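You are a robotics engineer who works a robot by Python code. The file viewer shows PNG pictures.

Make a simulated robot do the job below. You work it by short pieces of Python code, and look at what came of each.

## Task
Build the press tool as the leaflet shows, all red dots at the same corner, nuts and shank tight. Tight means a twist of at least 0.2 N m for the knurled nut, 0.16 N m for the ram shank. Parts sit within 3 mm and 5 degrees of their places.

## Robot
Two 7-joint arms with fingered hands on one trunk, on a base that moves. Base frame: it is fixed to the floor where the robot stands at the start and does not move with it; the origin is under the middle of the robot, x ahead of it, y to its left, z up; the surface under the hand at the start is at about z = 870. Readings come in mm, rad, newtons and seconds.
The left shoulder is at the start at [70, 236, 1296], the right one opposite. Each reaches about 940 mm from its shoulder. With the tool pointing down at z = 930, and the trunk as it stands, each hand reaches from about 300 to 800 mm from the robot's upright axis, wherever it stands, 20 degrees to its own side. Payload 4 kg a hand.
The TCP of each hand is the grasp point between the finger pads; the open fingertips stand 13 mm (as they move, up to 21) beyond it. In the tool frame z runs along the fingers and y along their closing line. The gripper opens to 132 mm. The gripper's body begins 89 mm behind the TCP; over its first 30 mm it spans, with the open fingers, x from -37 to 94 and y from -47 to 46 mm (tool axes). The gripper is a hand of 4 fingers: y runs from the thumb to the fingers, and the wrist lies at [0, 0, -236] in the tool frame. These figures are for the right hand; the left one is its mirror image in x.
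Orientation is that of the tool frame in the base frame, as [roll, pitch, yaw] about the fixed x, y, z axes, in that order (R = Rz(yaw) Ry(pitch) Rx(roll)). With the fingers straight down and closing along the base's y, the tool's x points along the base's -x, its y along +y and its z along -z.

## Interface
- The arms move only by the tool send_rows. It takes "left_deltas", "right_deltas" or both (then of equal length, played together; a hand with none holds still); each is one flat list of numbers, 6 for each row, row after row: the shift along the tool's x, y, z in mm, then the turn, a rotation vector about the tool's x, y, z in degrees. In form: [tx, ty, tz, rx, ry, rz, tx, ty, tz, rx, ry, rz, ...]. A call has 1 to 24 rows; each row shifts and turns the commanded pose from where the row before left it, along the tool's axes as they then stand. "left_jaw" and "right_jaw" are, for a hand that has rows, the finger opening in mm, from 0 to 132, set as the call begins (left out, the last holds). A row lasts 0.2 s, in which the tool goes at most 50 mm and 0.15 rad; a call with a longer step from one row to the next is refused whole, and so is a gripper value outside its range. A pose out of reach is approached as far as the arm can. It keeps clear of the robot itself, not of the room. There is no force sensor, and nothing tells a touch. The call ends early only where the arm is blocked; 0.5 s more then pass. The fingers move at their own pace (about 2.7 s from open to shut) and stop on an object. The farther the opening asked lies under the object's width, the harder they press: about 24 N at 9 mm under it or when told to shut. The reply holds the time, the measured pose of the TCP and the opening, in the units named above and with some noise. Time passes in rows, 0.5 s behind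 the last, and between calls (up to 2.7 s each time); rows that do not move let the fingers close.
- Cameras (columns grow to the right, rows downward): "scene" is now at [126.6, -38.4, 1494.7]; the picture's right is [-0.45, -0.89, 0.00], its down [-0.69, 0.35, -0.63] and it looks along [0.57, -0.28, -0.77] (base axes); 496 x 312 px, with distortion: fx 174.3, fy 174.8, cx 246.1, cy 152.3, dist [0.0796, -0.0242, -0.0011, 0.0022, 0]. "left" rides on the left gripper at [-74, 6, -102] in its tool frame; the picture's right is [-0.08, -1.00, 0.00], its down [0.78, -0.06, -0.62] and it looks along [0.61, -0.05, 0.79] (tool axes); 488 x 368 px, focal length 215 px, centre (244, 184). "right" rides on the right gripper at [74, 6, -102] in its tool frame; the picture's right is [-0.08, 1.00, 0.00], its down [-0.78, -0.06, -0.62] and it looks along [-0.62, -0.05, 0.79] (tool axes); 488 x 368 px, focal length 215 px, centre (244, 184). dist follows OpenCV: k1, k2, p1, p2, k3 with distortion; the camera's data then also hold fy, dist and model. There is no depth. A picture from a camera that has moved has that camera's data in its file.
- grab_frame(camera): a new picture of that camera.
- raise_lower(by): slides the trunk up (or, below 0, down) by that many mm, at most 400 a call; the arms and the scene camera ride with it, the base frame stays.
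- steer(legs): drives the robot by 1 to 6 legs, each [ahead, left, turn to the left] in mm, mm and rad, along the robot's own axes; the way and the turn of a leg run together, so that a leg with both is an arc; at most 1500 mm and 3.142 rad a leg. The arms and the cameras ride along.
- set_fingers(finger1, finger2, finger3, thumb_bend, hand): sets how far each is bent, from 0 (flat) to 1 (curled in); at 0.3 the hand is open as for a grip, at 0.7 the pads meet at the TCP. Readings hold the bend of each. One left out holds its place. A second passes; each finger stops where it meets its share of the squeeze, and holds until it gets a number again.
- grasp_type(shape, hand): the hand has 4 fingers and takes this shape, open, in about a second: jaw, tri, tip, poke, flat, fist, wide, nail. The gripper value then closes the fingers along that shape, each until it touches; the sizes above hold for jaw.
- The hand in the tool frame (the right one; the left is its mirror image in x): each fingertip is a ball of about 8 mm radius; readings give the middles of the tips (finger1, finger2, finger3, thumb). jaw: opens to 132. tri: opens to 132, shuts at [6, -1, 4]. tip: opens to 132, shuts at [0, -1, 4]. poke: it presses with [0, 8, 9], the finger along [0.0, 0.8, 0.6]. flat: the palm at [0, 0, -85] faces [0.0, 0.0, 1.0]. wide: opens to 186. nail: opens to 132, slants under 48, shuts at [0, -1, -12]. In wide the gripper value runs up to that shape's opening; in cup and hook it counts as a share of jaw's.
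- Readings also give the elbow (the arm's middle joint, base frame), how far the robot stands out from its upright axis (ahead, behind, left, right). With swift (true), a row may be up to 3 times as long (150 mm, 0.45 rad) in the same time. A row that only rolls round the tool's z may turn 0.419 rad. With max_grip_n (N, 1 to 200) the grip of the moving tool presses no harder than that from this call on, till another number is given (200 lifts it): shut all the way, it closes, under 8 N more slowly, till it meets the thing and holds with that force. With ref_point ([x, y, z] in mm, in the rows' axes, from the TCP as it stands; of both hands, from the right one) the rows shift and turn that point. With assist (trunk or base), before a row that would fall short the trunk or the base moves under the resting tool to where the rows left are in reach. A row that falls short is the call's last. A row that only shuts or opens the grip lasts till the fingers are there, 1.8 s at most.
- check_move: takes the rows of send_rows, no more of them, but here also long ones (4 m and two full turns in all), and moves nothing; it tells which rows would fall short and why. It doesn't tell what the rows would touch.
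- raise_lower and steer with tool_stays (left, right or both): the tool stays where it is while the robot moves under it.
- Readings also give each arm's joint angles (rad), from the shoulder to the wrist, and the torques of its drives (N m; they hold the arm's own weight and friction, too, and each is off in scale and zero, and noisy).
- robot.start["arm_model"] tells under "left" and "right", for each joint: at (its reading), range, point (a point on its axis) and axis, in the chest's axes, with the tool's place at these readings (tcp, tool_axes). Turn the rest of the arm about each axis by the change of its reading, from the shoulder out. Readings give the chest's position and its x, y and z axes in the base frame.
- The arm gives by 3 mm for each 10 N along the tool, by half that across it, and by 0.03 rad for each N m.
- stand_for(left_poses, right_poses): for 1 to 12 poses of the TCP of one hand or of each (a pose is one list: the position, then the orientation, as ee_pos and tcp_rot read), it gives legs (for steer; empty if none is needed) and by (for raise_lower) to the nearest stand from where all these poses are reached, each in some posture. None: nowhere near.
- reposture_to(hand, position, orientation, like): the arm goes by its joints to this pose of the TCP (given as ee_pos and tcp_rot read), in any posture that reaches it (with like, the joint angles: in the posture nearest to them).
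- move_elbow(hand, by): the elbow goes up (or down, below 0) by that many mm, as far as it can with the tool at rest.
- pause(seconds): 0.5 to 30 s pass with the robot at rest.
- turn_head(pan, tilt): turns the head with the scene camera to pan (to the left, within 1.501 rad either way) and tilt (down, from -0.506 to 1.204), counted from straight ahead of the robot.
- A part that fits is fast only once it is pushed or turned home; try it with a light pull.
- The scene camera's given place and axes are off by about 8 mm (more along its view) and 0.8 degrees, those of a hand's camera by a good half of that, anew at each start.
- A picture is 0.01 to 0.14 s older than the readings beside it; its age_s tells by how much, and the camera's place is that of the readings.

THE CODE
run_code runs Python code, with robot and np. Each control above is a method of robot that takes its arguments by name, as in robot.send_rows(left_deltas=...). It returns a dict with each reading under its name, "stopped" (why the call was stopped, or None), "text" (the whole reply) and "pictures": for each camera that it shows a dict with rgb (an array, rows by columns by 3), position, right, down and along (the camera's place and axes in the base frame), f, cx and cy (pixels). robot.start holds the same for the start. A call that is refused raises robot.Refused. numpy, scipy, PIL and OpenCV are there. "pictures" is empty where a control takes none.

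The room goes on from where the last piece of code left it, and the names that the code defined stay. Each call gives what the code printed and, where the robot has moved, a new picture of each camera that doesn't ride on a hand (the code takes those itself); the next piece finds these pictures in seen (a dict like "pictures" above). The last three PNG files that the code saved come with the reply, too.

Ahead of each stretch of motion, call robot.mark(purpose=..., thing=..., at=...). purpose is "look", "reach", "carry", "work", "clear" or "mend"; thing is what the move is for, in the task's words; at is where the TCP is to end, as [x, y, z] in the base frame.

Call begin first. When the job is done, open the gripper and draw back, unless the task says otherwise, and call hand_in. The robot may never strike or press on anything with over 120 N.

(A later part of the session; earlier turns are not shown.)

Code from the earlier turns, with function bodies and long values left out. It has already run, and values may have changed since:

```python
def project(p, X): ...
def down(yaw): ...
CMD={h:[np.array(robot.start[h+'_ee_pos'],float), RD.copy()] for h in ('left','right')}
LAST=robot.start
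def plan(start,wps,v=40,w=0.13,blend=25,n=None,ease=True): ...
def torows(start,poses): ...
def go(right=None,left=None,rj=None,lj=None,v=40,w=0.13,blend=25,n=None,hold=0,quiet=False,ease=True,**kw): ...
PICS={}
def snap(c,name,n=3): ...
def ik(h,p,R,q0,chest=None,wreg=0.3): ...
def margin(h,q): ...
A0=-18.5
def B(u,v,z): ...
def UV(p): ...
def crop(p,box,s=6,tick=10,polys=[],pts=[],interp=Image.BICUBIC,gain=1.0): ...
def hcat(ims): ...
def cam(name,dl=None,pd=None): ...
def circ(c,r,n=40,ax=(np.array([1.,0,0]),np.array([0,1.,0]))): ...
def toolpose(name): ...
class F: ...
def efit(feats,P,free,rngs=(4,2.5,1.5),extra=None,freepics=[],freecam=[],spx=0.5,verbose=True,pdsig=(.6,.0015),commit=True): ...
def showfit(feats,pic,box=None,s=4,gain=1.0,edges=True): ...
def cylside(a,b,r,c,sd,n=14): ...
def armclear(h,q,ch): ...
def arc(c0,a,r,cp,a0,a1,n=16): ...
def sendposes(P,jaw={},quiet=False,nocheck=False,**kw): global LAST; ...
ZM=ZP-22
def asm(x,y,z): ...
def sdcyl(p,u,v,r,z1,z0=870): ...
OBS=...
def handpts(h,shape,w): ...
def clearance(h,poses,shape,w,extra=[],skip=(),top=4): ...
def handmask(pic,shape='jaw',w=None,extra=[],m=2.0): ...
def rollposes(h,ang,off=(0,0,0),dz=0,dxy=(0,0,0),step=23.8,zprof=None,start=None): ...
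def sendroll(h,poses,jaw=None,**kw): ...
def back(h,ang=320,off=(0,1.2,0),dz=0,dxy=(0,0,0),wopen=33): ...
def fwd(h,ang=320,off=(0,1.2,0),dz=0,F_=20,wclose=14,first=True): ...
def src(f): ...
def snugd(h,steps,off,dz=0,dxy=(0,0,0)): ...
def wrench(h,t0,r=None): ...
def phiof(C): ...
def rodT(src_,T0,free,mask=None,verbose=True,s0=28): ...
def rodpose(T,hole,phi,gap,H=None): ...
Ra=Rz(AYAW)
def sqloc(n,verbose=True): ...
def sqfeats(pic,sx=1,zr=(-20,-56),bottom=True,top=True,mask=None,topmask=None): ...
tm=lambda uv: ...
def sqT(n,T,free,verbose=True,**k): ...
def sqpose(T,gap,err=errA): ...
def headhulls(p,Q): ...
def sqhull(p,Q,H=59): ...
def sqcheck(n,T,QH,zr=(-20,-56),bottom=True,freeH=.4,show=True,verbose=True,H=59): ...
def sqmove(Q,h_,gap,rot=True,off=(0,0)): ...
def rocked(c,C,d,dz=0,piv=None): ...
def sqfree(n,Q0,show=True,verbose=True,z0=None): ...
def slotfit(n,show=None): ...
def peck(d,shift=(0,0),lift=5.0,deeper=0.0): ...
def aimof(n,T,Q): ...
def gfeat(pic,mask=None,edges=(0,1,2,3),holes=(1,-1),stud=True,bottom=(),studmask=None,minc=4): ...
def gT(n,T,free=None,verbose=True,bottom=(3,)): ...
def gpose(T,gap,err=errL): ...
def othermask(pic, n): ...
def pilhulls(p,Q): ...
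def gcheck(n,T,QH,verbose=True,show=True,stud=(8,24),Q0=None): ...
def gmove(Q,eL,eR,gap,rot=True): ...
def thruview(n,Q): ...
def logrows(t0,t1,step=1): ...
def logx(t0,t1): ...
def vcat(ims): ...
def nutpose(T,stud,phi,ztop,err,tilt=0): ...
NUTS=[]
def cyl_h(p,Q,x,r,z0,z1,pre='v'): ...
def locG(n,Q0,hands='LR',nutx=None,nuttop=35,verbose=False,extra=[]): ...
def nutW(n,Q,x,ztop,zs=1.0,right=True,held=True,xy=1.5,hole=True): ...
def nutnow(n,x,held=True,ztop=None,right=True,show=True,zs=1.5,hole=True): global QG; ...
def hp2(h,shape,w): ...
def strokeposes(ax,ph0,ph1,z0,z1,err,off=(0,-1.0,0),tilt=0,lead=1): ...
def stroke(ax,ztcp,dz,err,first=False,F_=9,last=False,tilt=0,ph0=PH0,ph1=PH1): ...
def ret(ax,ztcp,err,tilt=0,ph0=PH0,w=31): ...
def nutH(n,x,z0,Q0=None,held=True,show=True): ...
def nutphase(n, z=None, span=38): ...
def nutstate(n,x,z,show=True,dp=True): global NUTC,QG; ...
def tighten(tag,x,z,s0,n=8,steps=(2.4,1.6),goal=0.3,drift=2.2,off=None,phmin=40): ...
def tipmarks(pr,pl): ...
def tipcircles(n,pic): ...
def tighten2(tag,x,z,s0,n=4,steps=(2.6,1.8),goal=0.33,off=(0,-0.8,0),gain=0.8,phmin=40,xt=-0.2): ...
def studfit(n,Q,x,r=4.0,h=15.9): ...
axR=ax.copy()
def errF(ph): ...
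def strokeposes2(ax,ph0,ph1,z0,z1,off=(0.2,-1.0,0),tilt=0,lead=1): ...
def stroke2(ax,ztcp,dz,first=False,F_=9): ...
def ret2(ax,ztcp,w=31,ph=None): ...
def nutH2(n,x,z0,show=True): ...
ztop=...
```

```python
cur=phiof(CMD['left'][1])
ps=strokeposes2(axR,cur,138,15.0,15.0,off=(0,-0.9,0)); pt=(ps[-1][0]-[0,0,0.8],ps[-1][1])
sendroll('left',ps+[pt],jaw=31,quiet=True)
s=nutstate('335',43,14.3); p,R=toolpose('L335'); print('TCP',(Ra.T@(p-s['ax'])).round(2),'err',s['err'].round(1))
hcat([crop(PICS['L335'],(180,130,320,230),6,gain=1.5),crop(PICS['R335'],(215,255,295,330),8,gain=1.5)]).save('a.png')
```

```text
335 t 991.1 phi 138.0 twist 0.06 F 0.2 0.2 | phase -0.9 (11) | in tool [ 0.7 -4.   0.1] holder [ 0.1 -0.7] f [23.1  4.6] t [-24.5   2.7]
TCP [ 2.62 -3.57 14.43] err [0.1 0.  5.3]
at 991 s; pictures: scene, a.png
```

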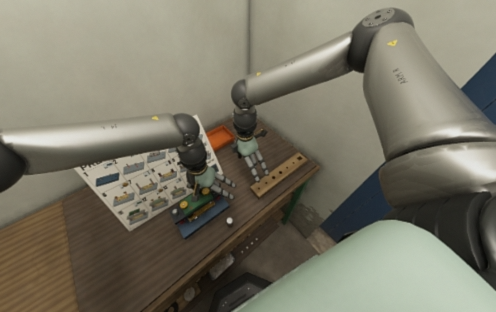

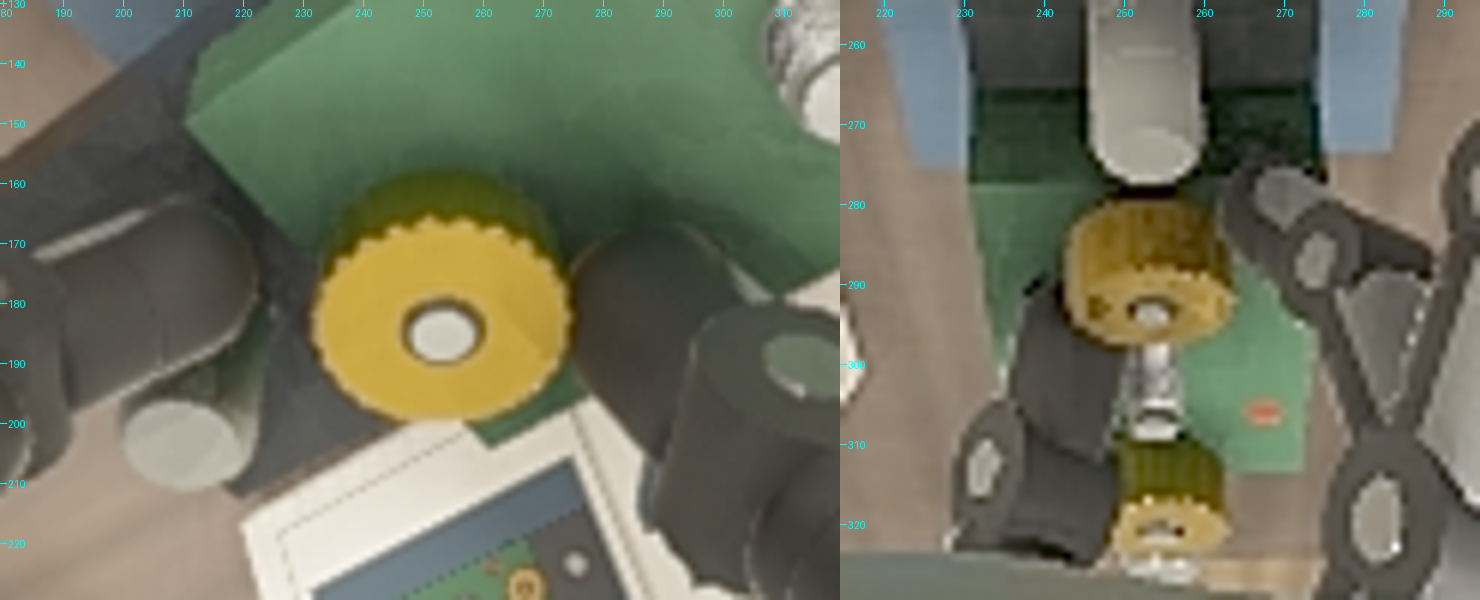

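```python
c,C=CMD['left']; c2=c+C@np.array([0.7,-3.1,0])-[0,0,0.3]
sendposes({'left':[(c+(c2-c)*0.6,C),(c2,C)]},quiet=True)
s=nutstate('336',43,14.3); p,R=toolpose('L336'); print('TCP',(Ra.T@(p-s['ax'])).round(2),'err',s['err'].round(1))
T0=np.array(LAST['left_joint torques'])
c,C=CMD['left']; c2=c+C@np.array([0.7*s['it'][0],0.7*(s['it'][1]+0.8),0])
if np.hypot(s['it'][0],s['it'][1]+0.8)<1.8:
    sendposes({'left':[(c2,C)]*4},{'left':0},quiet=True,max_grip_n=200)
    s=nutstate('337',43,14.3); p,R=toolpose('L337'); print('TCP',(Ra.T@(p-s['ax'])).round(2),'err',s['err'].round(1),LAST['left_gripper_width'])
    hcat([crop(PICS['L337'],(180,130,320,230),6,gain=1.5),crop(PICS['R337'],(215,255,295,330),8,gain=1.5)]).save('a.png')
```

```text
336 t 991.8 phi 137.9 twist -0.09 F 0.3 -0.5 | phase -0.9 (11) | in tool [-0.  -0.8  0.5] holder [-0.1 -0.4] f [24.   6.1] t [-23.8   4.2]
TCP [ 0.84 -0.75 14.8 ] err [ 0.5 -0.   5.8]
337 t 993.7 phi 138.0 twist -0.02 F 0.1 0.3 | phase 1.8 (9) | in tool [-0.2 -0.3  0.2] holder [-0.1 -0.5] f [17.3  3.8] t [-18.3   2.7]
TCP [ 0.55 -0.14 14.53] err [1.  0.1 5.5] 19.7
at 994 s; pictures: scene, a.png
```

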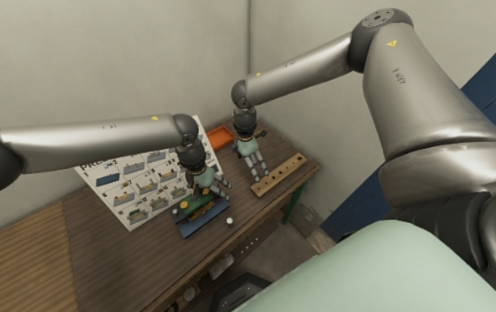

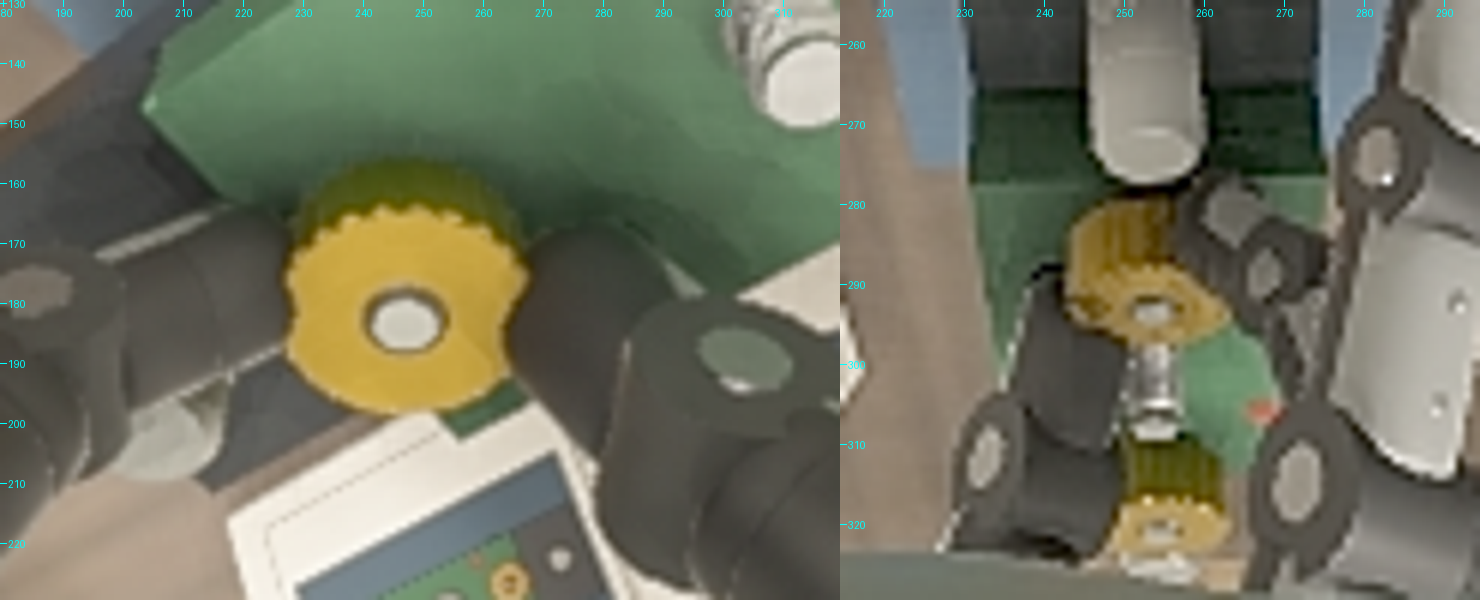

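```python
def tighten3(tag,x,z,s0,n=8,goal=0.33,off=(0,-0.5,0),gain=0.8,phmin=44,xt=-0.2):
    prev=s0; hist=[]; tws=[s0['tw'][0]]
    for k in range(n):
        dx=float(np.clip(gain*(prev['it'][0]-xt),-1.5,1.5)); steps=(4.8,3.4) if np.mean(tws[-2:])<0.1 else (3.3,2.3)
        snugd('left',steps,off,dxy=(dx,0,0))
        s=nutstate('%s_%d'%(tag,k),x,z); mv=(s['ph']-prev['ph']+11)%15-11; ft=np.array(LAST['left_fingertips']); tws.append(s['tw'][0])
        print('     dx %.1f nut moved %.1f, hand %.1f gap %.1f'%(dx,mv,s['phi']-prev['phi'],ft[1,1]-ft[3,1]-18),'wr',wrench('left',T0).round(1)); s['mv']=mv; hist.append(s); prev=s
        if np.mean(tws[-2:])>goal or np.hypot(*s['tw'][1:])>9 or abs(s['it'][0])>2.6 or s['phi']<phmin: break
    return hist
robot.mark(purpose='work',thing='knurled nut',at=[float(x) for x in axR+[0,0,14.3]])
H5=tighten3('338',43,14.3,s,n=8)
hcat([crop(PICS[n],(205,145,295,215),4,gain=1.4) for n in ['L338_%d'%k for k in range(len(H5))][-5:]]).save('a.png')
```

```text
338_0 t 994.6 phi 129.7 twist 0.00 F -0.4 0.4 | phase -5.4 (9) | in tool [-0.1 -0.4  0.2] holder [-0.1 -0.7] f [17.3  3.8] t [-18.3   2.7]
     dx 0.0 nut moved -7.2, hand -8.2 gap 17.6 wr [-0.4 -0.  -0.3]
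338_1 t 995.5 phi 121.6 twist -0.05 F 0.3 0.6 | phase 1.6 (8) | in tool [-0.2 -0.3  0.3] holder [-0.3 -0.6] f [17.3  3.8] t [-18.6   2.7]
     dx 0.1 nut moved -8.0, hand -8.1 gap 17.9 wr [-0.8 -0.2 -0.6]
338_2 t 996.3 phi 113.4 twist -0.01 F 0.1 0.8 | phase -2.2 (9) | in tool [-2.  -0.6 -2.6] holder [-0.6 -1.3] f [15.1  4.2] t [-16.6   3.3]
     dx -0.0 nut moved -3.8, hand -8.2 gap 13.7 wr [ 0.7 -0.3  2.2]
338_3 t 996.9 phi 105.4 twist 0.06 F -1.2 1.3 | phase 4.4 (7) | in tool [-0.1 -0.7 -0.4] holder [-0.4 -0.5] f [15.1  4.2] t [-16.6   3.3]
     dx -1.5 nut moved -8.4, hand -8.0 gap 13.7 wr [-0.5  1.3 -0.3]
338_4 t 997.7 phi 97.2 twist 0.03 F -0.3 0.4 | phase -1.4 (7) | in tool [ 0.1 -1.2 -0.1] holder [-0.4 -0.4] f [13.2  3.6] t [-15.4   3. ]
     dx 0.1 nut moved -5.8, hand -8.2 gap 10.6 wr [0.7 1.7 2.4]
338_5 t 999.1 phi 88.7 twist 0.07 F 0.8 0.6 | phase 6.1 (8) | in tool [ 0.1 -1.1 -0.3] holder [-0.4 -0.4] f [13.2  3.6] t [-15.4   3. ]
     dx 0.2 nut moved -7.5, hand -8.5 gap 10.6 wr [ 0.6 -0.2  0.4]
338_6 t 999.7 phi 80.9 twist 0.05 F -0.0 -0.3 | phase -1.8 (8) | in tool [ 0.2 -1.1  0.1] holder [-0.3 -0.3] f [13.2  3.6] t [-15.4   3. ]
     dx 0.3 nut moved -7.9, hand -7.8 gap 10.6 wr [ 1.9 -1.1  1. ]
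338_7 t 1000.4 phi 72.7 twist 0.03 F 0.9 -1.0 | phase 5.4 (8) | in tool [ 0.2 -1.1  0.1] holder [-0.5 -0.3] f [13.2  3.6] t [-16.6   3.5]
     dx 0.3 nut moved -7.8, hand -8.1 gap 11.8 wr [ 2.  -1.1  2. ]
at 1000 s; pictures: scene, a.png
```

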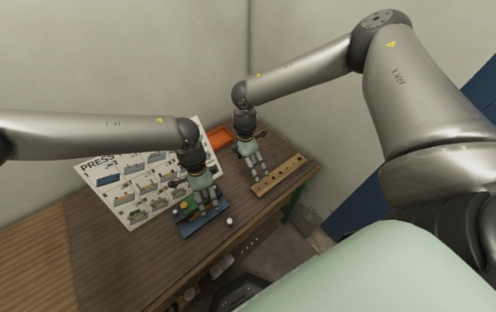

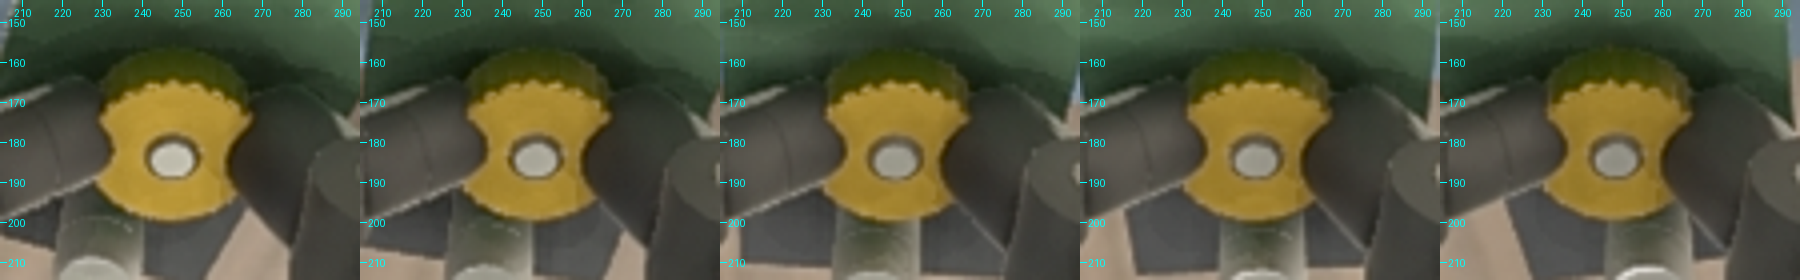

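```python
H6=tighten3('339',43,14.3,H5[-1],n=6,phmin=47,off=(0,-1,0),xt=0)
hcat([crop(PICS[n],(205,145,295,215),4,gain=1.4) for n in ['L339_%d'%k for k in range(len(H6))][-5:]]).save('a.png')
Qn,ax2,rel,it,im=nutH('339_%d'%(len(H6)-1),43,14.2,show=False); im.save('b.png')
```

```text
339_0 t 1001.2 phi 64.5 twist 0.07 F 0.7 -0.5 | phase -0.7 (8) | in tool [ 0.2 -1.1  0. ] holder [-0.4 -0.3] f [13.2  3.6] t [-15.8   1.7]
     dx 0.1 nut moved -6.1, hand -8.3 gap 11.0 wr [ 1.7 -0.9  0.5]
339_1 t 1002.0 phi 56.2 twist 0.11 F 0.3 -0.3 | phase 6.9 (8) | in tool [-0.1 -1.1 -0.5] holder [-0.  -0.3] f [13.2  3.6] t [-15.8   1.7]
     dx 0.2 nut moved -7.4, hand -8.3 gap 11.0 wr [ 2.2 -1.   0.2]
339_2 t 1002.7 phi 48.3 twist 0.17 F -0.1 0.9 | phase 1.3 (8) | in tool [ 0.4 -1.3  0.1] holder [-0.2 -0.5] f [13.2  3.6] t [-15.8   1.7]
     dx -0.1 nut moved -5.6, hand -7.9 gap 11.0 wr [2.4 0.4 1.1]
339_3 t 1003.3 phi 42.9 twist 0.18 F 0.2 1.5 | phase -3.7 (9) | in tool [ 0.3 -1.2 -0.1] holder [-0.  -0.7] f [13.2  3.6] t [-15.8   1.7]
     dx 0.3 nut moved -5.0, hand -5.4 gap 11.0 wr [1.8 1.  1. ]
339_3 holder [-0.  -0.7 74.2] nut top [ 0.02 -0.18 14.44] dp 1.60 in tool [ 0.2 -1.4 -0.2] TCP [-1.1 -1.  14.3] err [0.8 0.9 5.6]
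at 1003 s; pictures: scene, a.png, b.png
```

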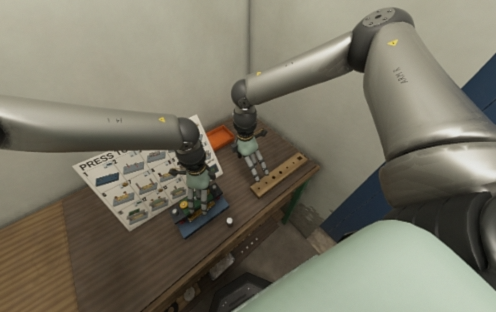

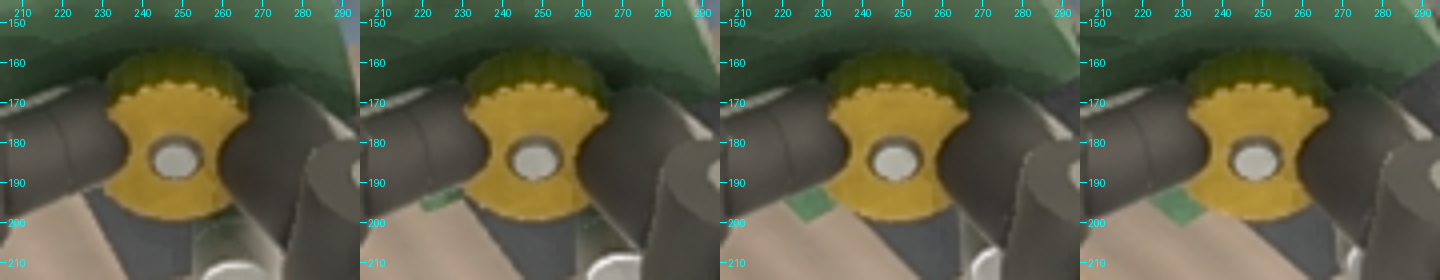

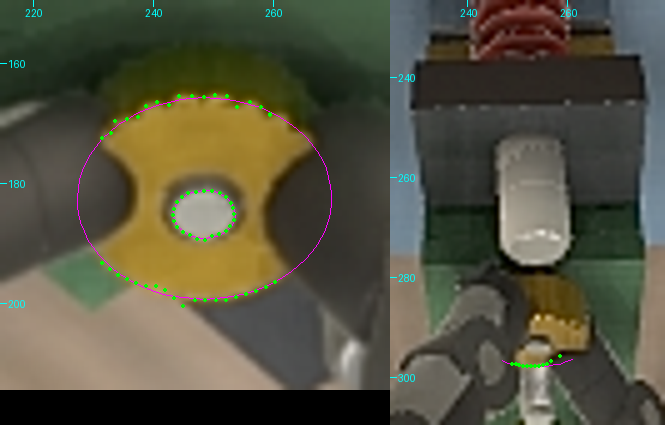

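```python
E0=np.array([0.7,0.1,5.6]); E1=np.array([0.9,0.8,5.6])
axR2=H6[-1]['ax']*0.5+H5[3]['ax']*0.5
cur=phiof(CMD['left'][1]); c,C=CMD['left']
ps=[(c,C)]+strokeposes2(axR2,cur,122,14.6,14.5,off=(0,-0.8,0))
print((ps[1][0]-c).round(1))
sendroll('left',ps,jaw=31,quiet=True)
s=nutstate('340',43,14.3); p,R=toolpose('L340'); print('TCP',(Ra.T@(p-s['ax'])).round(2),'err',s['err'].round(1))
T0=np.array(LAST['left_joint torques'])
c,C=CMD['left']; c2=c+C@np.array([0.8*s['it'][0],0.8*(s['it'][1]+0.8),0])
if np.hypot(s['it'][0],s['it'][1]+0.8)<1.8:
    sendposes({'left':[(c2,C)]*4},{'left':0},quiet=True,max_grip_n=200)
    s=nutstate('341',43,14.3); p,R=toolpose('L341'); print('TCP',(Ra.T@(p-s['ax'])).round(2),'err',s['err'].round(1),LAST['left_gripper_width'])
    hcat([crop(PICS['L341'],(180,130,320,230),6,gain=1.5),crop(PICS['R341'],(215,255,295,330),8,gain=1.5)]).save('a.png')
```

```text
[ 0.4 -0.4  0.1]
340 t 1006.1 phi 122.4 twist 0.01 F -0.3 -0.5 | phase -3.6 (9) | in tool [-0.5 -0.8  0.9] holder [-0.2 -0.5] f [23.7  5.1] t [-25.3   3.6]
TCP [ 1.15 -0.7  15.15] err [ 0.7 -0.4  6.2]
341 t 1007.6 phi 122.3 twist 0.15 F 0.6 0.8 | phase -3.6 (8) | in tool [ 0.2 -0.6  0.1] holder [-0.3 -0.5] f [16.1  5.8] t [-19.    3.5]
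TCP [ 0.23 -0.92 14.43] err [0.9 0.1 5.5] 19.9
at 1008 s; pictures: scene, a.png
```

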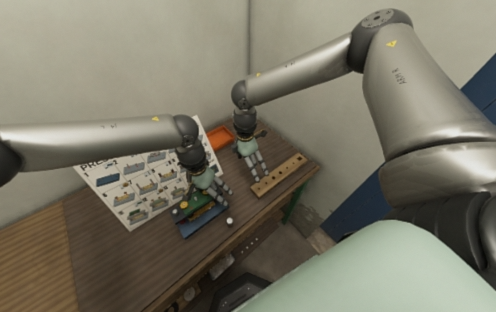

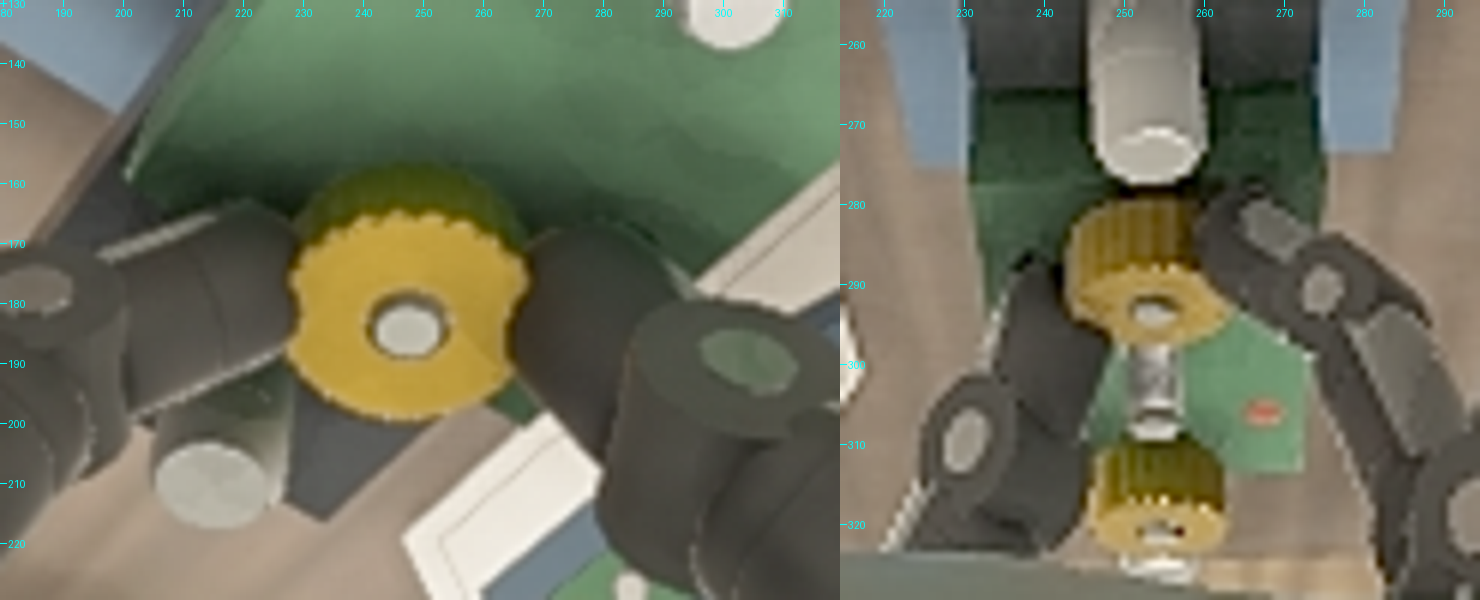

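```python
s['tw']=(0.12,)+tuple(s['tw'][1:])
H7=tighten3('342',43,14.3,s,n=12,phmin=48,off=(0,-0.7,0),xt=-0.2,goal=0.33)
hcat([crop(PICS[n],(205,145,295,215),4,gain=1.4) for n in ['L342_%d'%k for k in range(len(H7))][-5:]]).save('a.png')
```

```text
342_0 t 1008.6 phi 116.3 twist 0.08 F 4.0 0.5 | phase -2.2 (9) | in tool [-0.7 -0.9 -3.3] holder [-0.6 -1.4] f [13.2  4.7] t [-16.2   1.7]
     dx 0.3 nut moved 1.4, hand -6.1 gap 11.4 wr [-0.1 -3.4  2.3]
342_1 t 1009.5 phi 108.6 twist 0.09 F 5.1 0.6 | phase -3.3 (8) | in tool [ 1.7 -0.3 -1.6] holder [-0.4 -0.7] f [13.2  4.7] t [-16.2   1.7]
     dx -0.4 nut moved -1.1, hand -7.7 gap 11.4 wr [ 0.4 -2.9  1.7]
342_2 t 1010.1 phi 100.4 twist 0.13 F 4.9 0.6 | phase -3.8 (9) | in tool [ 0.3 -0.6 -0.3] holder [-0.3 -0.3] f [13.2  4.7] t [-16.2   1.7]
     dx 1.5 nut moved -0.5, hand -8.2 gap 11.4 wr [-0.2 -3.2  2.3]
342_3 t 1010.8 phi 94.8 twist 0.17 F 3.4 -0.1 | phase -4.0 (12) | in tool [-0.2 -0.7 -0.3] holder [-0.3 -0.4] f [13.2  4.7] t [-16.2   1.7]
     dx 0.4 nut moved -0.2, hand -5.6 gap 11.4 wr [ 0.6 -3.2  0.2]
342_4 t 1011.4 phi 89.3 twist 0.18 F 2.2 0.6 | phase -5.0 (7) | in tool [-1.  -0.5 -0.2] holder [-0.2 -0.2] f [13.2  4.7] t [-16.2   1.7]
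     dx -0.0 nut moved -1.0, hand -5.5 gap 11.4 wr [-0.6 -1.6  1.7]
342_5 t 1012.0 phi 83.8 twist 0.20 F 0.3 -0.9 | phase -7.0 (8) | in tool [-1.2 -0.5  0.1] holder [-0.3 -0.3] f [13.2  4.7] t [-16.2   1.7]
     dx -0.7 nut moved -2.0, hand -5.6 gap 11.4 wr [ 0.8 -0.2  2. ]
342_6 t 1012.7 phi 78.2 twist 0.32 F -0.7 0.9 | phase 5.5 (8) | in tool [-0.6 -0.5  0.1] holder [-0.3 -0.4] f [13.2  4.7] t [-16.2   1.7]
     dx -0.8 nut moved -2.5, hand -5.6 gap 11.4 wr [-0.1  2.   1.3]
342_7 t 1013.5 phi 72.8 twist 0.31 F -2.8 -0.2 | phase 1.9 (8) | in tool [-0.  -0.5  0.3] holder [-0.3 -0.3] f [13.2  4.7] t [-16.2   1.7]
     dx -0.3 nut moved -3.6, hand -5.4 gap 11.4 wr [ 1.8  0.3 -0. ]
342_8 t 1014.2 phi 67.1 twist 0.36 F -2.6 -0.6 | phase -0.4 (6) | in tool [ 0.  -0.6 -0.3] holder [-0.4  0. ] f [14.9  3.9] t [-16.2   1.7]
     dx 0.1 nut moved -2.3, hand -5.7 gap 13.1 wr [ 2.6  0.7 -0.6]
at 1014 s; pictures: scene, a.png
```

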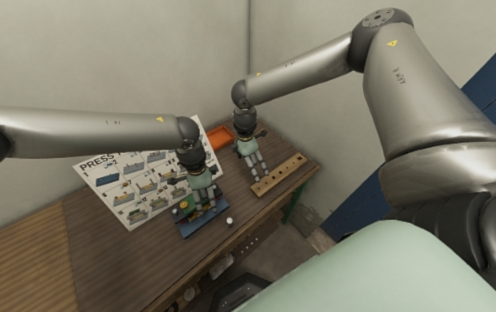

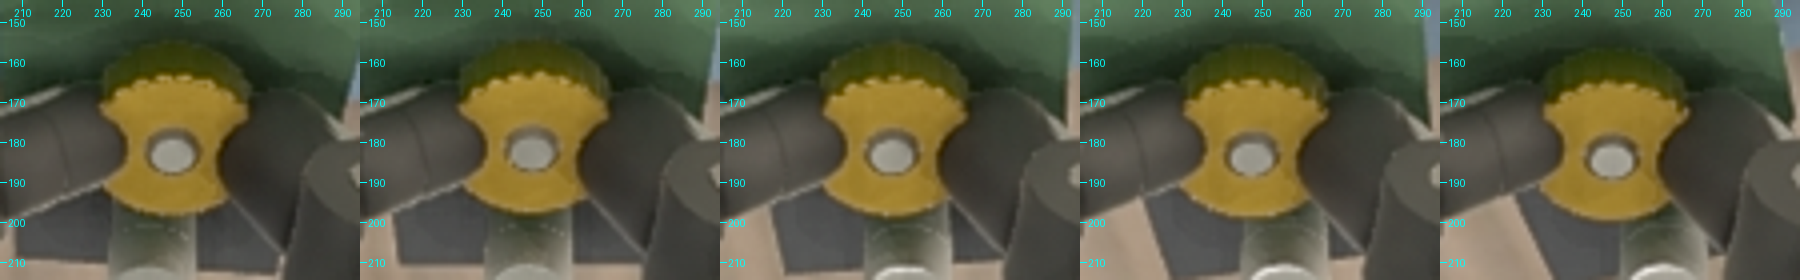

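```python
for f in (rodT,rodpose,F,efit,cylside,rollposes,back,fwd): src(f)
sh=B(428,-53,924.)
ims=[]
for n in ('L320','L325_4','L325_0','L324_0','R326','R320','L342_8','L339_3'):
    uv=project(cam(n),sh[None])[0]; print(n,uv.round())
    if 0<uv[0]<488 and 0<uv[1]<368: ims.append(crop(PICS[n],(uv[0]-25,uv[1]-40,uv[0]+25,uv[1]+20),5,gain=1.3,polys=[project(cam(n),circ(sh,10,24))]))
hcat(ims).save('a.png')
```

```text
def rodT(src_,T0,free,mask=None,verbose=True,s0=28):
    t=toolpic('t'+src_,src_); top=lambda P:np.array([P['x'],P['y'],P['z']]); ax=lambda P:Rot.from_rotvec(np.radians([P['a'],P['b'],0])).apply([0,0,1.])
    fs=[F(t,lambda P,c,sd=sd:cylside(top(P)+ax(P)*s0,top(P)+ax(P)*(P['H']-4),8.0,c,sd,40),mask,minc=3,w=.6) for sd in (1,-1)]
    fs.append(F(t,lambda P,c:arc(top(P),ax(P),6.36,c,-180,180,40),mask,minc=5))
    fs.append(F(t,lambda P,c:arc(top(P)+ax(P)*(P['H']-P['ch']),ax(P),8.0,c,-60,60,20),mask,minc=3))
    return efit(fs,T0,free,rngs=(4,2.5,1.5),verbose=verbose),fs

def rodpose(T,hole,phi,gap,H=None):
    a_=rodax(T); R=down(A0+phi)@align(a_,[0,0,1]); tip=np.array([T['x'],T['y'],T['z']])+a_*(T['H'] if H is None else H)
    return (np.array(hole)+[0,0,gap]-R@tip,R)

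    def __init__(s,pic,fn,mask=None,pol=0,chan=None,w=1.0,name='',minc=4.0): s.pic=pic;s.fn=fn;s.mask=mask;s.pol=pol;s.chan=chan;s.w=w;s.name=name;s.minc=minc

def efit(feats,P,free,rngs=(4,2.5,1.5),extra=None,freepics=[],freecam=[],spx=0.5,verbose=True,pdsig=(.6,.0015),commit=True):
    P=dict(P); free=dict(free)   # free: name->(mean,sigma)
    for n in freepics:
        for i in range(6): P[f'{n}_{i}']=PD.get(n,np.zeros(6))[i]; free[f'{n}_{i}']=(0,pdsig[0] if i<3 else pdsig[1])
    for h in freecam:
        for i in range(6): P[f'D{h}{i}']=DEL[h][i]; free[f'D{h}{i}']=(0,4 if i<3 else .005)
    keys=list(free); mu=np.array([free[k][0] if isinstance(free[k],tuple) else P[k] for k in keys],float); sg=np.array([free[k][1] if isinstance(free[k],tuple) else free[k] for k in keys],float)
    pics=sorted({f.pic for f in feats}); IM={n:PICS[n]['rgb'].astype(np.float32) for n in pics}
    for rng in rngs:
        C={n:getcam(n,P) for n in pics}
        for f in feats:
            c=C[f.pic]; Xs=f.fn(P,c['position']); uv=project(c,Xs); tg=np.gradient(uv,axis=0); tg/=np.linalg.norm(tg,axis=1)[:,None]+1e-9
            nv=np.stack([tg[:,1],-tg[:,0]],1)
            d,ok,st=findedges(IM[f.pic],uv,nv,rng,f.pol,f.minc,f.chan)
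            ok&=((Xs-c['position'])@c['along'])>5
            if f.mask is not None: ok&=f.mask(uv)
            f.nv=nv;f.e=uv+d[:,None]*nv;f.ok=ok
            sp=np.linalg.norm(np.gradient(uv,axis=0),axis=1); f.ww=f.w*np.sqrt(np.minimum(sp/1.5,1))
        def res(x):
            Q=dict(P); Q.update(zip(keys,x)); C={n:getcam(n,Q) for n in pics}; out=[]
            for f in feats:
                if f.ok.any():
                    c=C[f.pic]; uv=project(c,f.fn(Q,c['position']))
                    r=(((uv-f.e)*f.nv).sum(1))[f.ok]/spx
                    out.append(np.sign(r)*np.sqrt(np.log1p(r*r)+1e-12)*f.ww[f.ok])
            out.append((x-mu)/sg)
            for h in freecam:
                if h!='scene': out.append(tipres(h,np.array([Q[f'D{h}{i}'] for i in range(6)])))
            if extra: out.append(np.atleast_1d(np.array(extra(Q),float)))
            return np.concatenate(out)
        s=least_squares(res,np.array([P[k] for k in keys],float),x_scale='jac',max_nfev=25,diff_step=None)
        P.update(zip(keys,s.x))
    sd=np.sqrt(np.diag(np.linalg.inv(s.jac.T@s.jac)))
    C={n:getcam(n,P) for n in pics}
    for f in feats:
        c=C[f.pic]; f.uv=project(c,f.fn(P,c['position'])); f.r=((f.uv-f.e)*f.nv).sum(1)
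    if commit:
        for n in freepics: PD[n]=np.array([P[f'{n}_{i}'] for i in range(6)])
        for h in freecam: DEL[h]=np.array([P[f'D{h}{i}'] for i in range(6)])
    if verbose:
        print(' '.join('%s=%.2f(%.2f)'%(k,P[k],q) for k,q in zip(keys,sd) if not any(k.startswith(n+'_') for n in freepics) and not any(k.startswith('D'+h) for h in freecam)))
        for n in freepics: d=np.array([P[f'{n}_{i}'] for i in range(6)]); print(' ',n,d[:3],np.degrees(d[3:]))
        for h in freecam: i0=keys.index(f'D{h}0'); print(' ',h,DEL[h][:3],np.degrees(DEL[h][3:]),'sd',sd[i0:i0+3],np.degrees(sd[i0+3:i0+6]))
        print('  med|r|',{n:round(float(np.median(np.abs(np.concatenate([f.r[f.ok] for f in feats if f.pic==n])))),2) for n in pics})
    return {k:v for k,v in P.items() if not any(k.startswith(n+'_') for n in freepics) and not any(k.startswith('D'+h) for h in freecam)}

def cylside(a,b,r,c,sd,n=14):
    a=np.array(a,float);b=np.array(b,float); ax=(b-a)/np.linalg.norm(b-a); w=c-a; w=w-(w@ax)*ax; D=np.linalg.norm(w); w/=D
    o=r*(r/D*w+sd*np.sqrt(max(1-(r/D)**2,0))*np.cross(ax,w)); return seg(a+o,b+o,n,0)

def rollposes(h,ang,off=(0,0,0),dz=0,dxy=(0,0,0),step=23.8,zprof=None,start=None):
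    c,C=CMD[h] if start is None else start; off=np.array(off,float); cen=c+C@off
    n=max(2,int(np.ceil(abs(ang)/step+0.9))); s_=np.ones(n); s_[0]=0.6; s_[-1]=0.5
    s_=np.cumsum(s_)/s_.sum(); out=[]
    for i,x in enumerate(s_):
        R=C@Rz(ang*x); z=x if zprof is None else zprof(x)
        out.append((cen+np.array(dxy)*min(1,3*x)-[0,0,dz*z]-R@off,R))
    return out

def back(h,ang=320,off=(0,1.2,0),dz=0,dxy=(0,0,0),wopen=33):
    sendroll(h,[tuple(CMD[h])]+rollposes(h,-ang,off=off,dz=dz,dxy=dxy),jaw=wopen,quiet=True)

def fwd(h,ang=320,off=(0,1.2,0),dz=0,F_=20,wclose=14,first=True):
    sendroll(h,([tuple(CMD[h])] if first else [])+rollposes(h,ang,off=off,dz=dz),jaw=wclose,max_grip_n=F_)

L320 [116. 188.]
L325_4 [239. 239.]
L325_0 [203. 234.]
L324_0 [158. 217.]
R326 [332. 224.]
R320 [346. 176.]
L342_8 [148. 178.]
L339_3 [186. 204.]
at 1014 s; pictures: a.png
```

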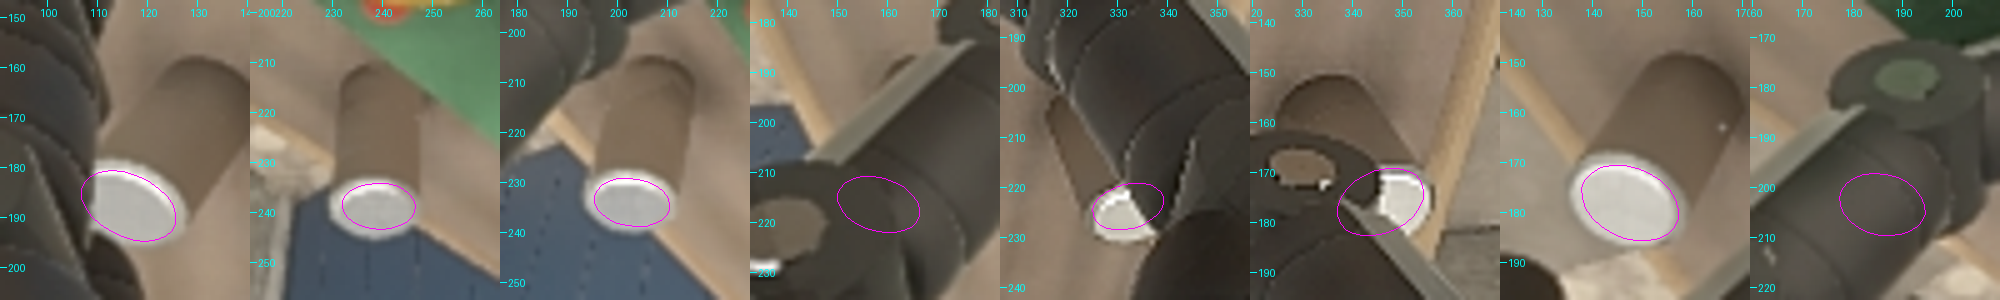

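```python
SK=dict(sx=sh[0],sy=sh[1],sH=42.5,sR=11.5,sc=1.5)
def shfeats(pic,mask=None):
    b=lambda P:np.array([P['sx'],P['sy'],ZM]); Z=np.array([0,0,1.])
    fs=[F(pic,lambda P,c,sd=sd:cylside(b(P)+Z*4,b(P)+Z*(P['sH']-6),P['sR'],c,sd,24),mask,minc=2.5,w=.7) for sd in (1,-1)]
    fs.append(F(pic,lambda P,c:arc(b(P)+Z*(P['sH']-P['sc']),Z,P['sR'],c,-80,80,20),mask,minc=5))
    fs.append(F(pic,lambda P,c:arc(b(P)+Z*P['sH'],Z,P['sR']-P['sc'],c,140,220,12),mask,minc=5))
    fs.append(F(pic,lambda P,c:arc(b(P)+Z*P['sc']*0,Z,P['sR'],c,-50,50,14),mask,minc=2.5,w=.6))
    return fs
vs=['L325_4','L325_0','L342_8','L325_2','L342_7']
fs=sum([shfeats(n) for n in vs],[])
SK=efit(fs,SK,dict(sx=3,sy=3,sH=4,sR=2,sc=0.7),rngs=(3,2,1.5))
print(UV(np.array([SK['sx'],SK['sy'],ZM])))
ims=[]
for n in vs:
    uv=project(cam(n),sh[None])[0]; ims.append(showfit(fs,n,(int(uv[0]-22),int(uv[1]-40),int(uv[0]+28),int(uv[1]+16)),8,gain=1.3))
hcat(ims).save('a.png'); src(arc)
```

```text
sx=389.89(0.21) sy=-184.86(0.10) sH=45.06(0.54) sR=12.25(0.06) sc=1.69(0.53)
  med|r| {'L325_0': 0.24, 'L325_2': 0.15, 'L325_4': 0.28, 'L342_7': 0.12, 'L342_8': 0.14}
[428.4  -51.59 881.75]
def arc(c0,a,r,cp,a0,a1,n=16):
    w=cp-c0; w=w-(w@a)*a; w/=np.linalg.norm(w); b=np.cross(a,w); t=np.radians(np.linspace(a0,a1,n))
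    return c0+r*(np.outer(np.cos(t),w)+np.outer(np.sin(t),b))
at 1014 s; pictures: a.png
```

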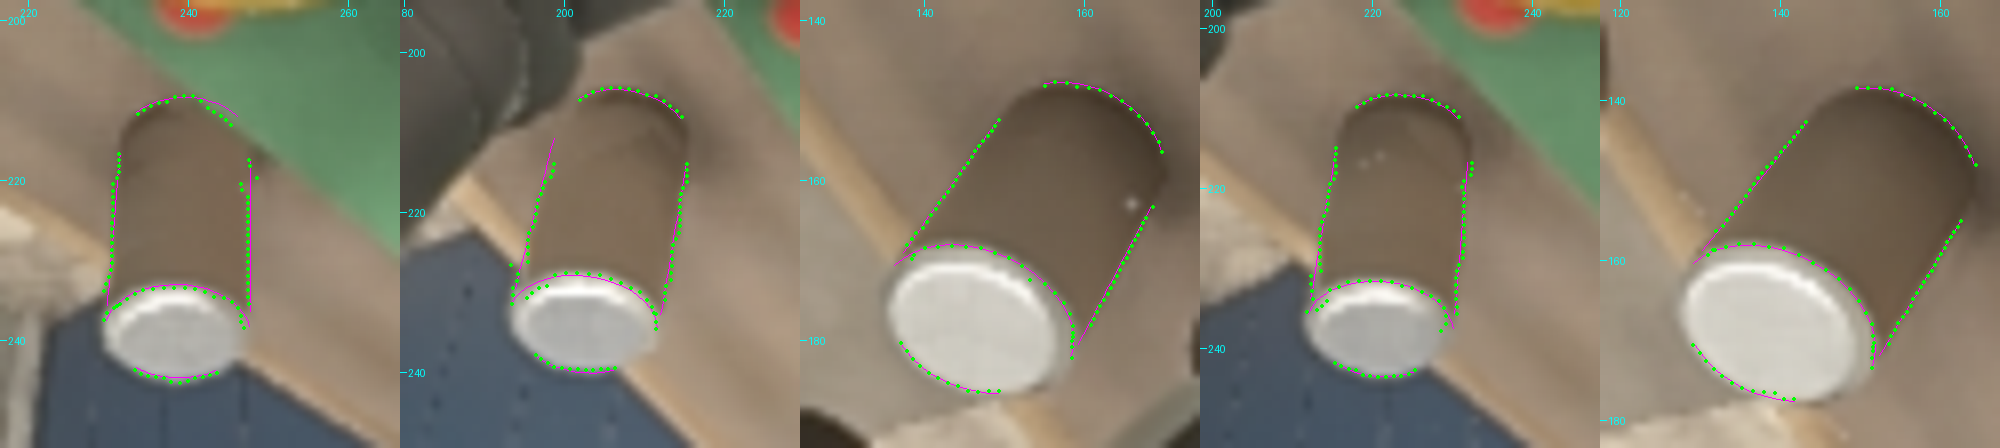

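```python
NUTS.append((43,14.6))
OBS['topnutR']=lambda p:sdcyl(p,547,-31,12.8,1008)
SKp=np.array([SK['sx'],SK['sy'],ZM]); u_,v_,_=UV(SKp)
OBS['shank']=lambda p:sdcyl(p,428.4,-51.6,12.2,ZM+45)
errK=np.array([1.0,0.5,6.0]); c,C=CMD['left']; Rk=down(A0+172)
hvK=(SKp+[0,0,45+3]-errK,Rk)
wps=[(c+[0,0,33],C),(B(470,-47,1022),down(A0+120)),(hvK[0]+[0,0,42],Rk),hvK]
poses=[(c,C),(c,C),(c+[0,0,3],C)]+plan((c+[0,0,3],C),wps,v=36,w=0.145,blend=20); poses+=[hvK]
print(len(poses))
clearance('left',[(p+errK,R) for p,R in poses[2:]],'tip',42,top=6,skip=('hstudR',))
ch=(np.array(LAST['chest position']),np.array(LAST['chest axes']).T); q=np.array(LAST['left_joint angles']); mc=1e9; mm=1e9; mh=1e9
b=handpts('right','tip',60); Bq=CMD['right'][0]+b[:,:3]@CMD['right'][1].T; a=handpts('left','tip',42)
for p,R in poses:
    q,er=ik('left',p,R,q,ch,2.0); mc=min(mc,armclear('left',q,ch)); mm=min(mm,margin('left',q).min())
    A=p+a[:,:3]@R.T; mh=min(mh,(np.linalg.norm(A[:,None]-Bq[None],axis=2)-a[:,3][:,None]-b[:,3][None]).min())
print('arm clr',mc,'margin',mm,'hands',mh,q.round(2))
idx=np.unique(np.linspace(0,len(poses)-1,min(len(poses),24)).round().astype(int))
print(robot.check_move(left_deltas=[float(x) for x in torows(CMD['left'],[poses[i] for i in idx]).ravel()])['text'])
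```

```text
20
   clr greenP 5 at row 0 part [0, 29, 5]
   clr topnutR 6 at row 0 part [0, -30, 4]
   clr shank 8 at row 16 part [0, 29, 5]
   clr pilR 18 at row 0 part [0, -30, 4]
   clr holder 20 at row 0 part [0, 29, 5]
   clr cstud 28 at row 0 part [0, 29, 5]
arm clr 210.79498684870288 margin 0.20702184569640658 hands 49.20977224138501 [ 1.38 -0.1  -1.96  1.59 -1.2  -0.2   1.75]
every row is in reach
left fingertips at the last pose, as now bent (base frame): [[334.0, -244.0, 926.0], [383.0, -197.0, 926.0], [374.0, -266.0, 926.0], [396.0, -171.0, 928.0]]
at 1014 s; pictures: scene
```

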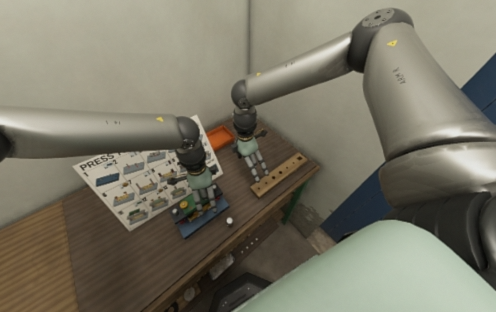

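```python
robot.mark(purpose='reach',thing='ram shank',at=[float(x) for x in SKp+[0,0,40]])
sendposes({'left':poses},{'left':42})
snap('left','L343',6); snap('right','R343',4)
p,R=toolpose('L343'); print('shank top in tool (prior)',(R.T@(SKp+[0,0,45]-p)).round(1))
fs=shfeats('L343',handmask('L343','tip',m=2.0))
S2=efit(fs,SK,dict(sx=4,sy=4,sH=1.0,sR=0.4,sc=0.4),rngs=(6,4,2,1.5))
print('shank top in tool',(R.T@(np.array([S2['sx'],S2['sy'],ZM+S2['sH']])-p)).round(1))
hcat([showfit(fs,'L343',(180,100,320,230),6,gain=1.3),crop(PICS['R343'],(180,150,400,330),4,gain=1.3)]).save('a.png')
```

```text
left t=1019.4 pos [ 389.8 -187.2  929. ] err [ 0.9 -1.8  5.2] roterr [ 0.44  0.16 -0.37] w 42.2 q [ 1.38 -0.1  -1.95  1.59 -1.22 -0.19  1.75] tau [16.04, -1.01, 8.4, 1.47, 0.25, -0.06, 0.04]
shank top in tool (prior) [ 0.1 -1.2  3.1]
sx=389.62(0.24) sy=-184.53(0.11) sH=44.98(0.48) sR=12.57(0.08) sc=1.64(0.35)
  med|r| {'L343': 0.14}
shank top in tool [-0.3 -1.3  3.2]
at 1019 s; pictures: scene, a.png
```

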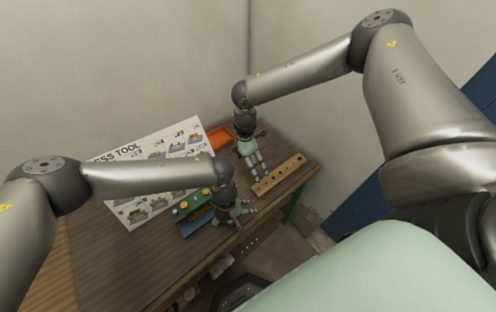

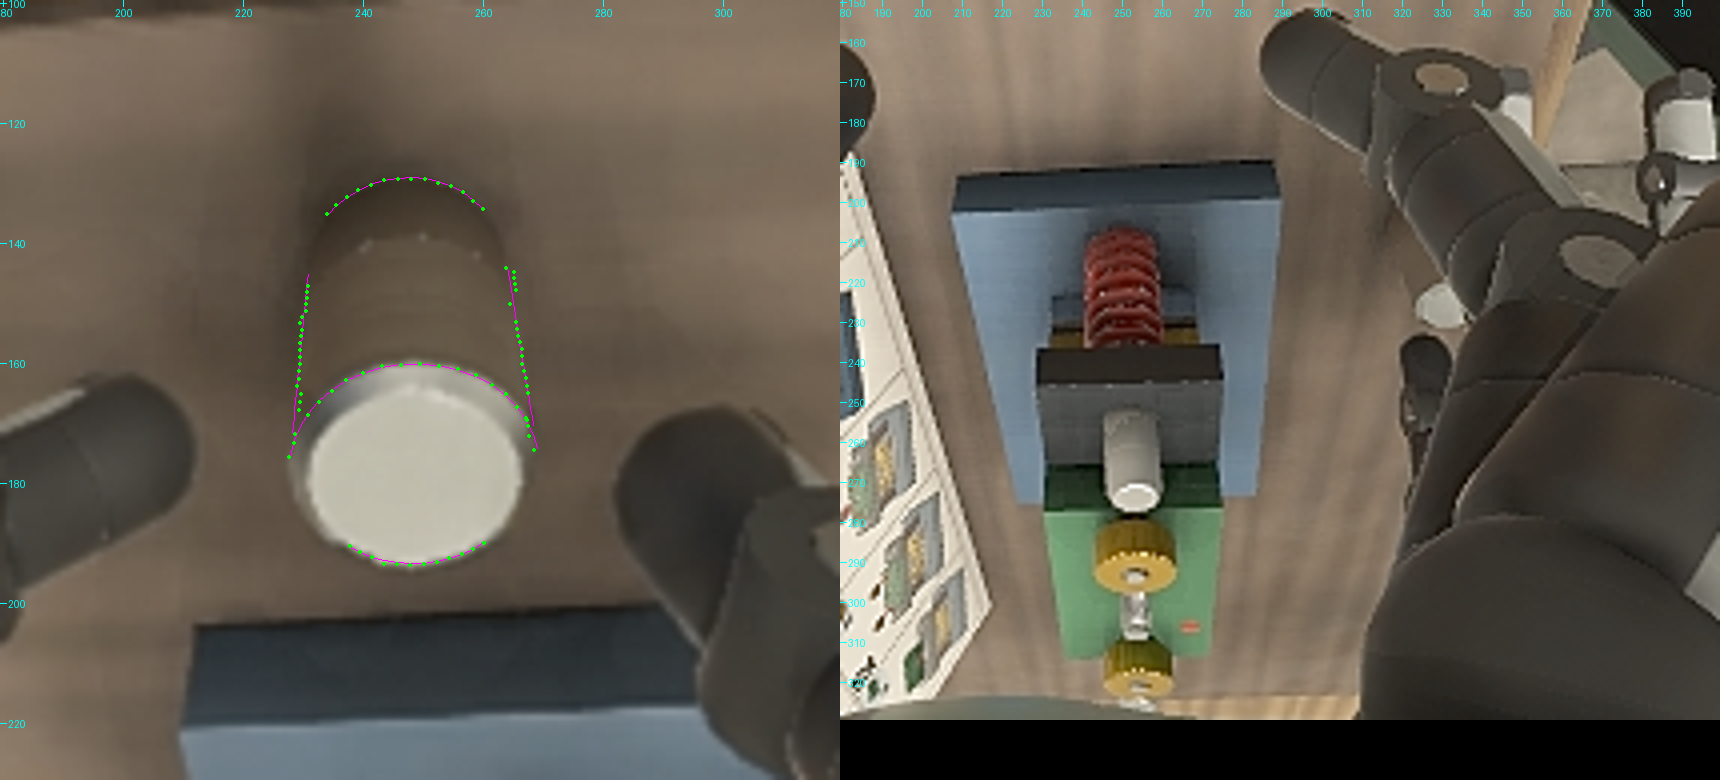

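```python
c,C=CMD['left']; c2=c+C@np.array([-0.3,-0.4,0])-[0,0,9.0]
go(left=[(c2,C)],lj=32,v=5,quiet=True)
snap('left','L344',4); p,R=toolpose('L344')
fs=shfeats('L344',handmask('L344','tip',m=2.0))
S3=efit(fs,S2,dict(sx=3,sy=3,sH=0.5),rngs=(4,2,1.5),verbose=False)
it=R.T@(np.array([S3['sx'],S3['sy'],ZM+S3['sH']])-p); print('shank top in tool',it.round(1),S3)
c,C=CMD['left']
if abs(it[0])<1.3 and abs(it[1]+0.8)<2.5:
    c=c+C@np.array([it[0]*0.7,0,0])
    sendposes({'left':[(c,C)]*4},{'left':12},max_grip_n=12,quiet=True)
    robot.mark(purpose='carry',thing='ram shank',at=[float(x) for x in asm(0,0,89.7+45)])
    go(left=[(c+[0,0,25],C)],v=8)
    snap('left','L345',6); snap('right','R345',4)
    print(LAST['left_fingertips'])
    hcat([crop(PICS['L344'],(180,100,320,230),5,gain=1.3),crop(PICS['L345'],(180,100,320,230),5,gain=1.3)]).save('a.png')
```

```text
shank top in tool [-0.6 -0.4 -6.9] {'sx': np.float64(389.5084206431936), 'sy': np.float64(-182.90905090711507), 'sH': np.float64(44.51517477584282), 'sR': np.float64(12.572435992756255), 'sc': np.float64(1.6446374653728169)}
left t=1023.5 pos [ 389.3 -184.6  946.7] err [0.8 0.1 6.9] roterr [ 0.34  0.21 -0.37] w 21.6 q [ 1.4  -0.09 -1.92  1.63 -1.25 -0.18  1.77] tau [17.01, -1.53, 8.6, 1.06, 0.05, 0.09, 0.04]
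[[-21.9, 78.1, 3.6], [0.0, 17.8, 4.5], [22.4, 84.7, 2.6], [0.0, -18.7, 2.8]]
at 1024 s; pictures: scene, a.png
```

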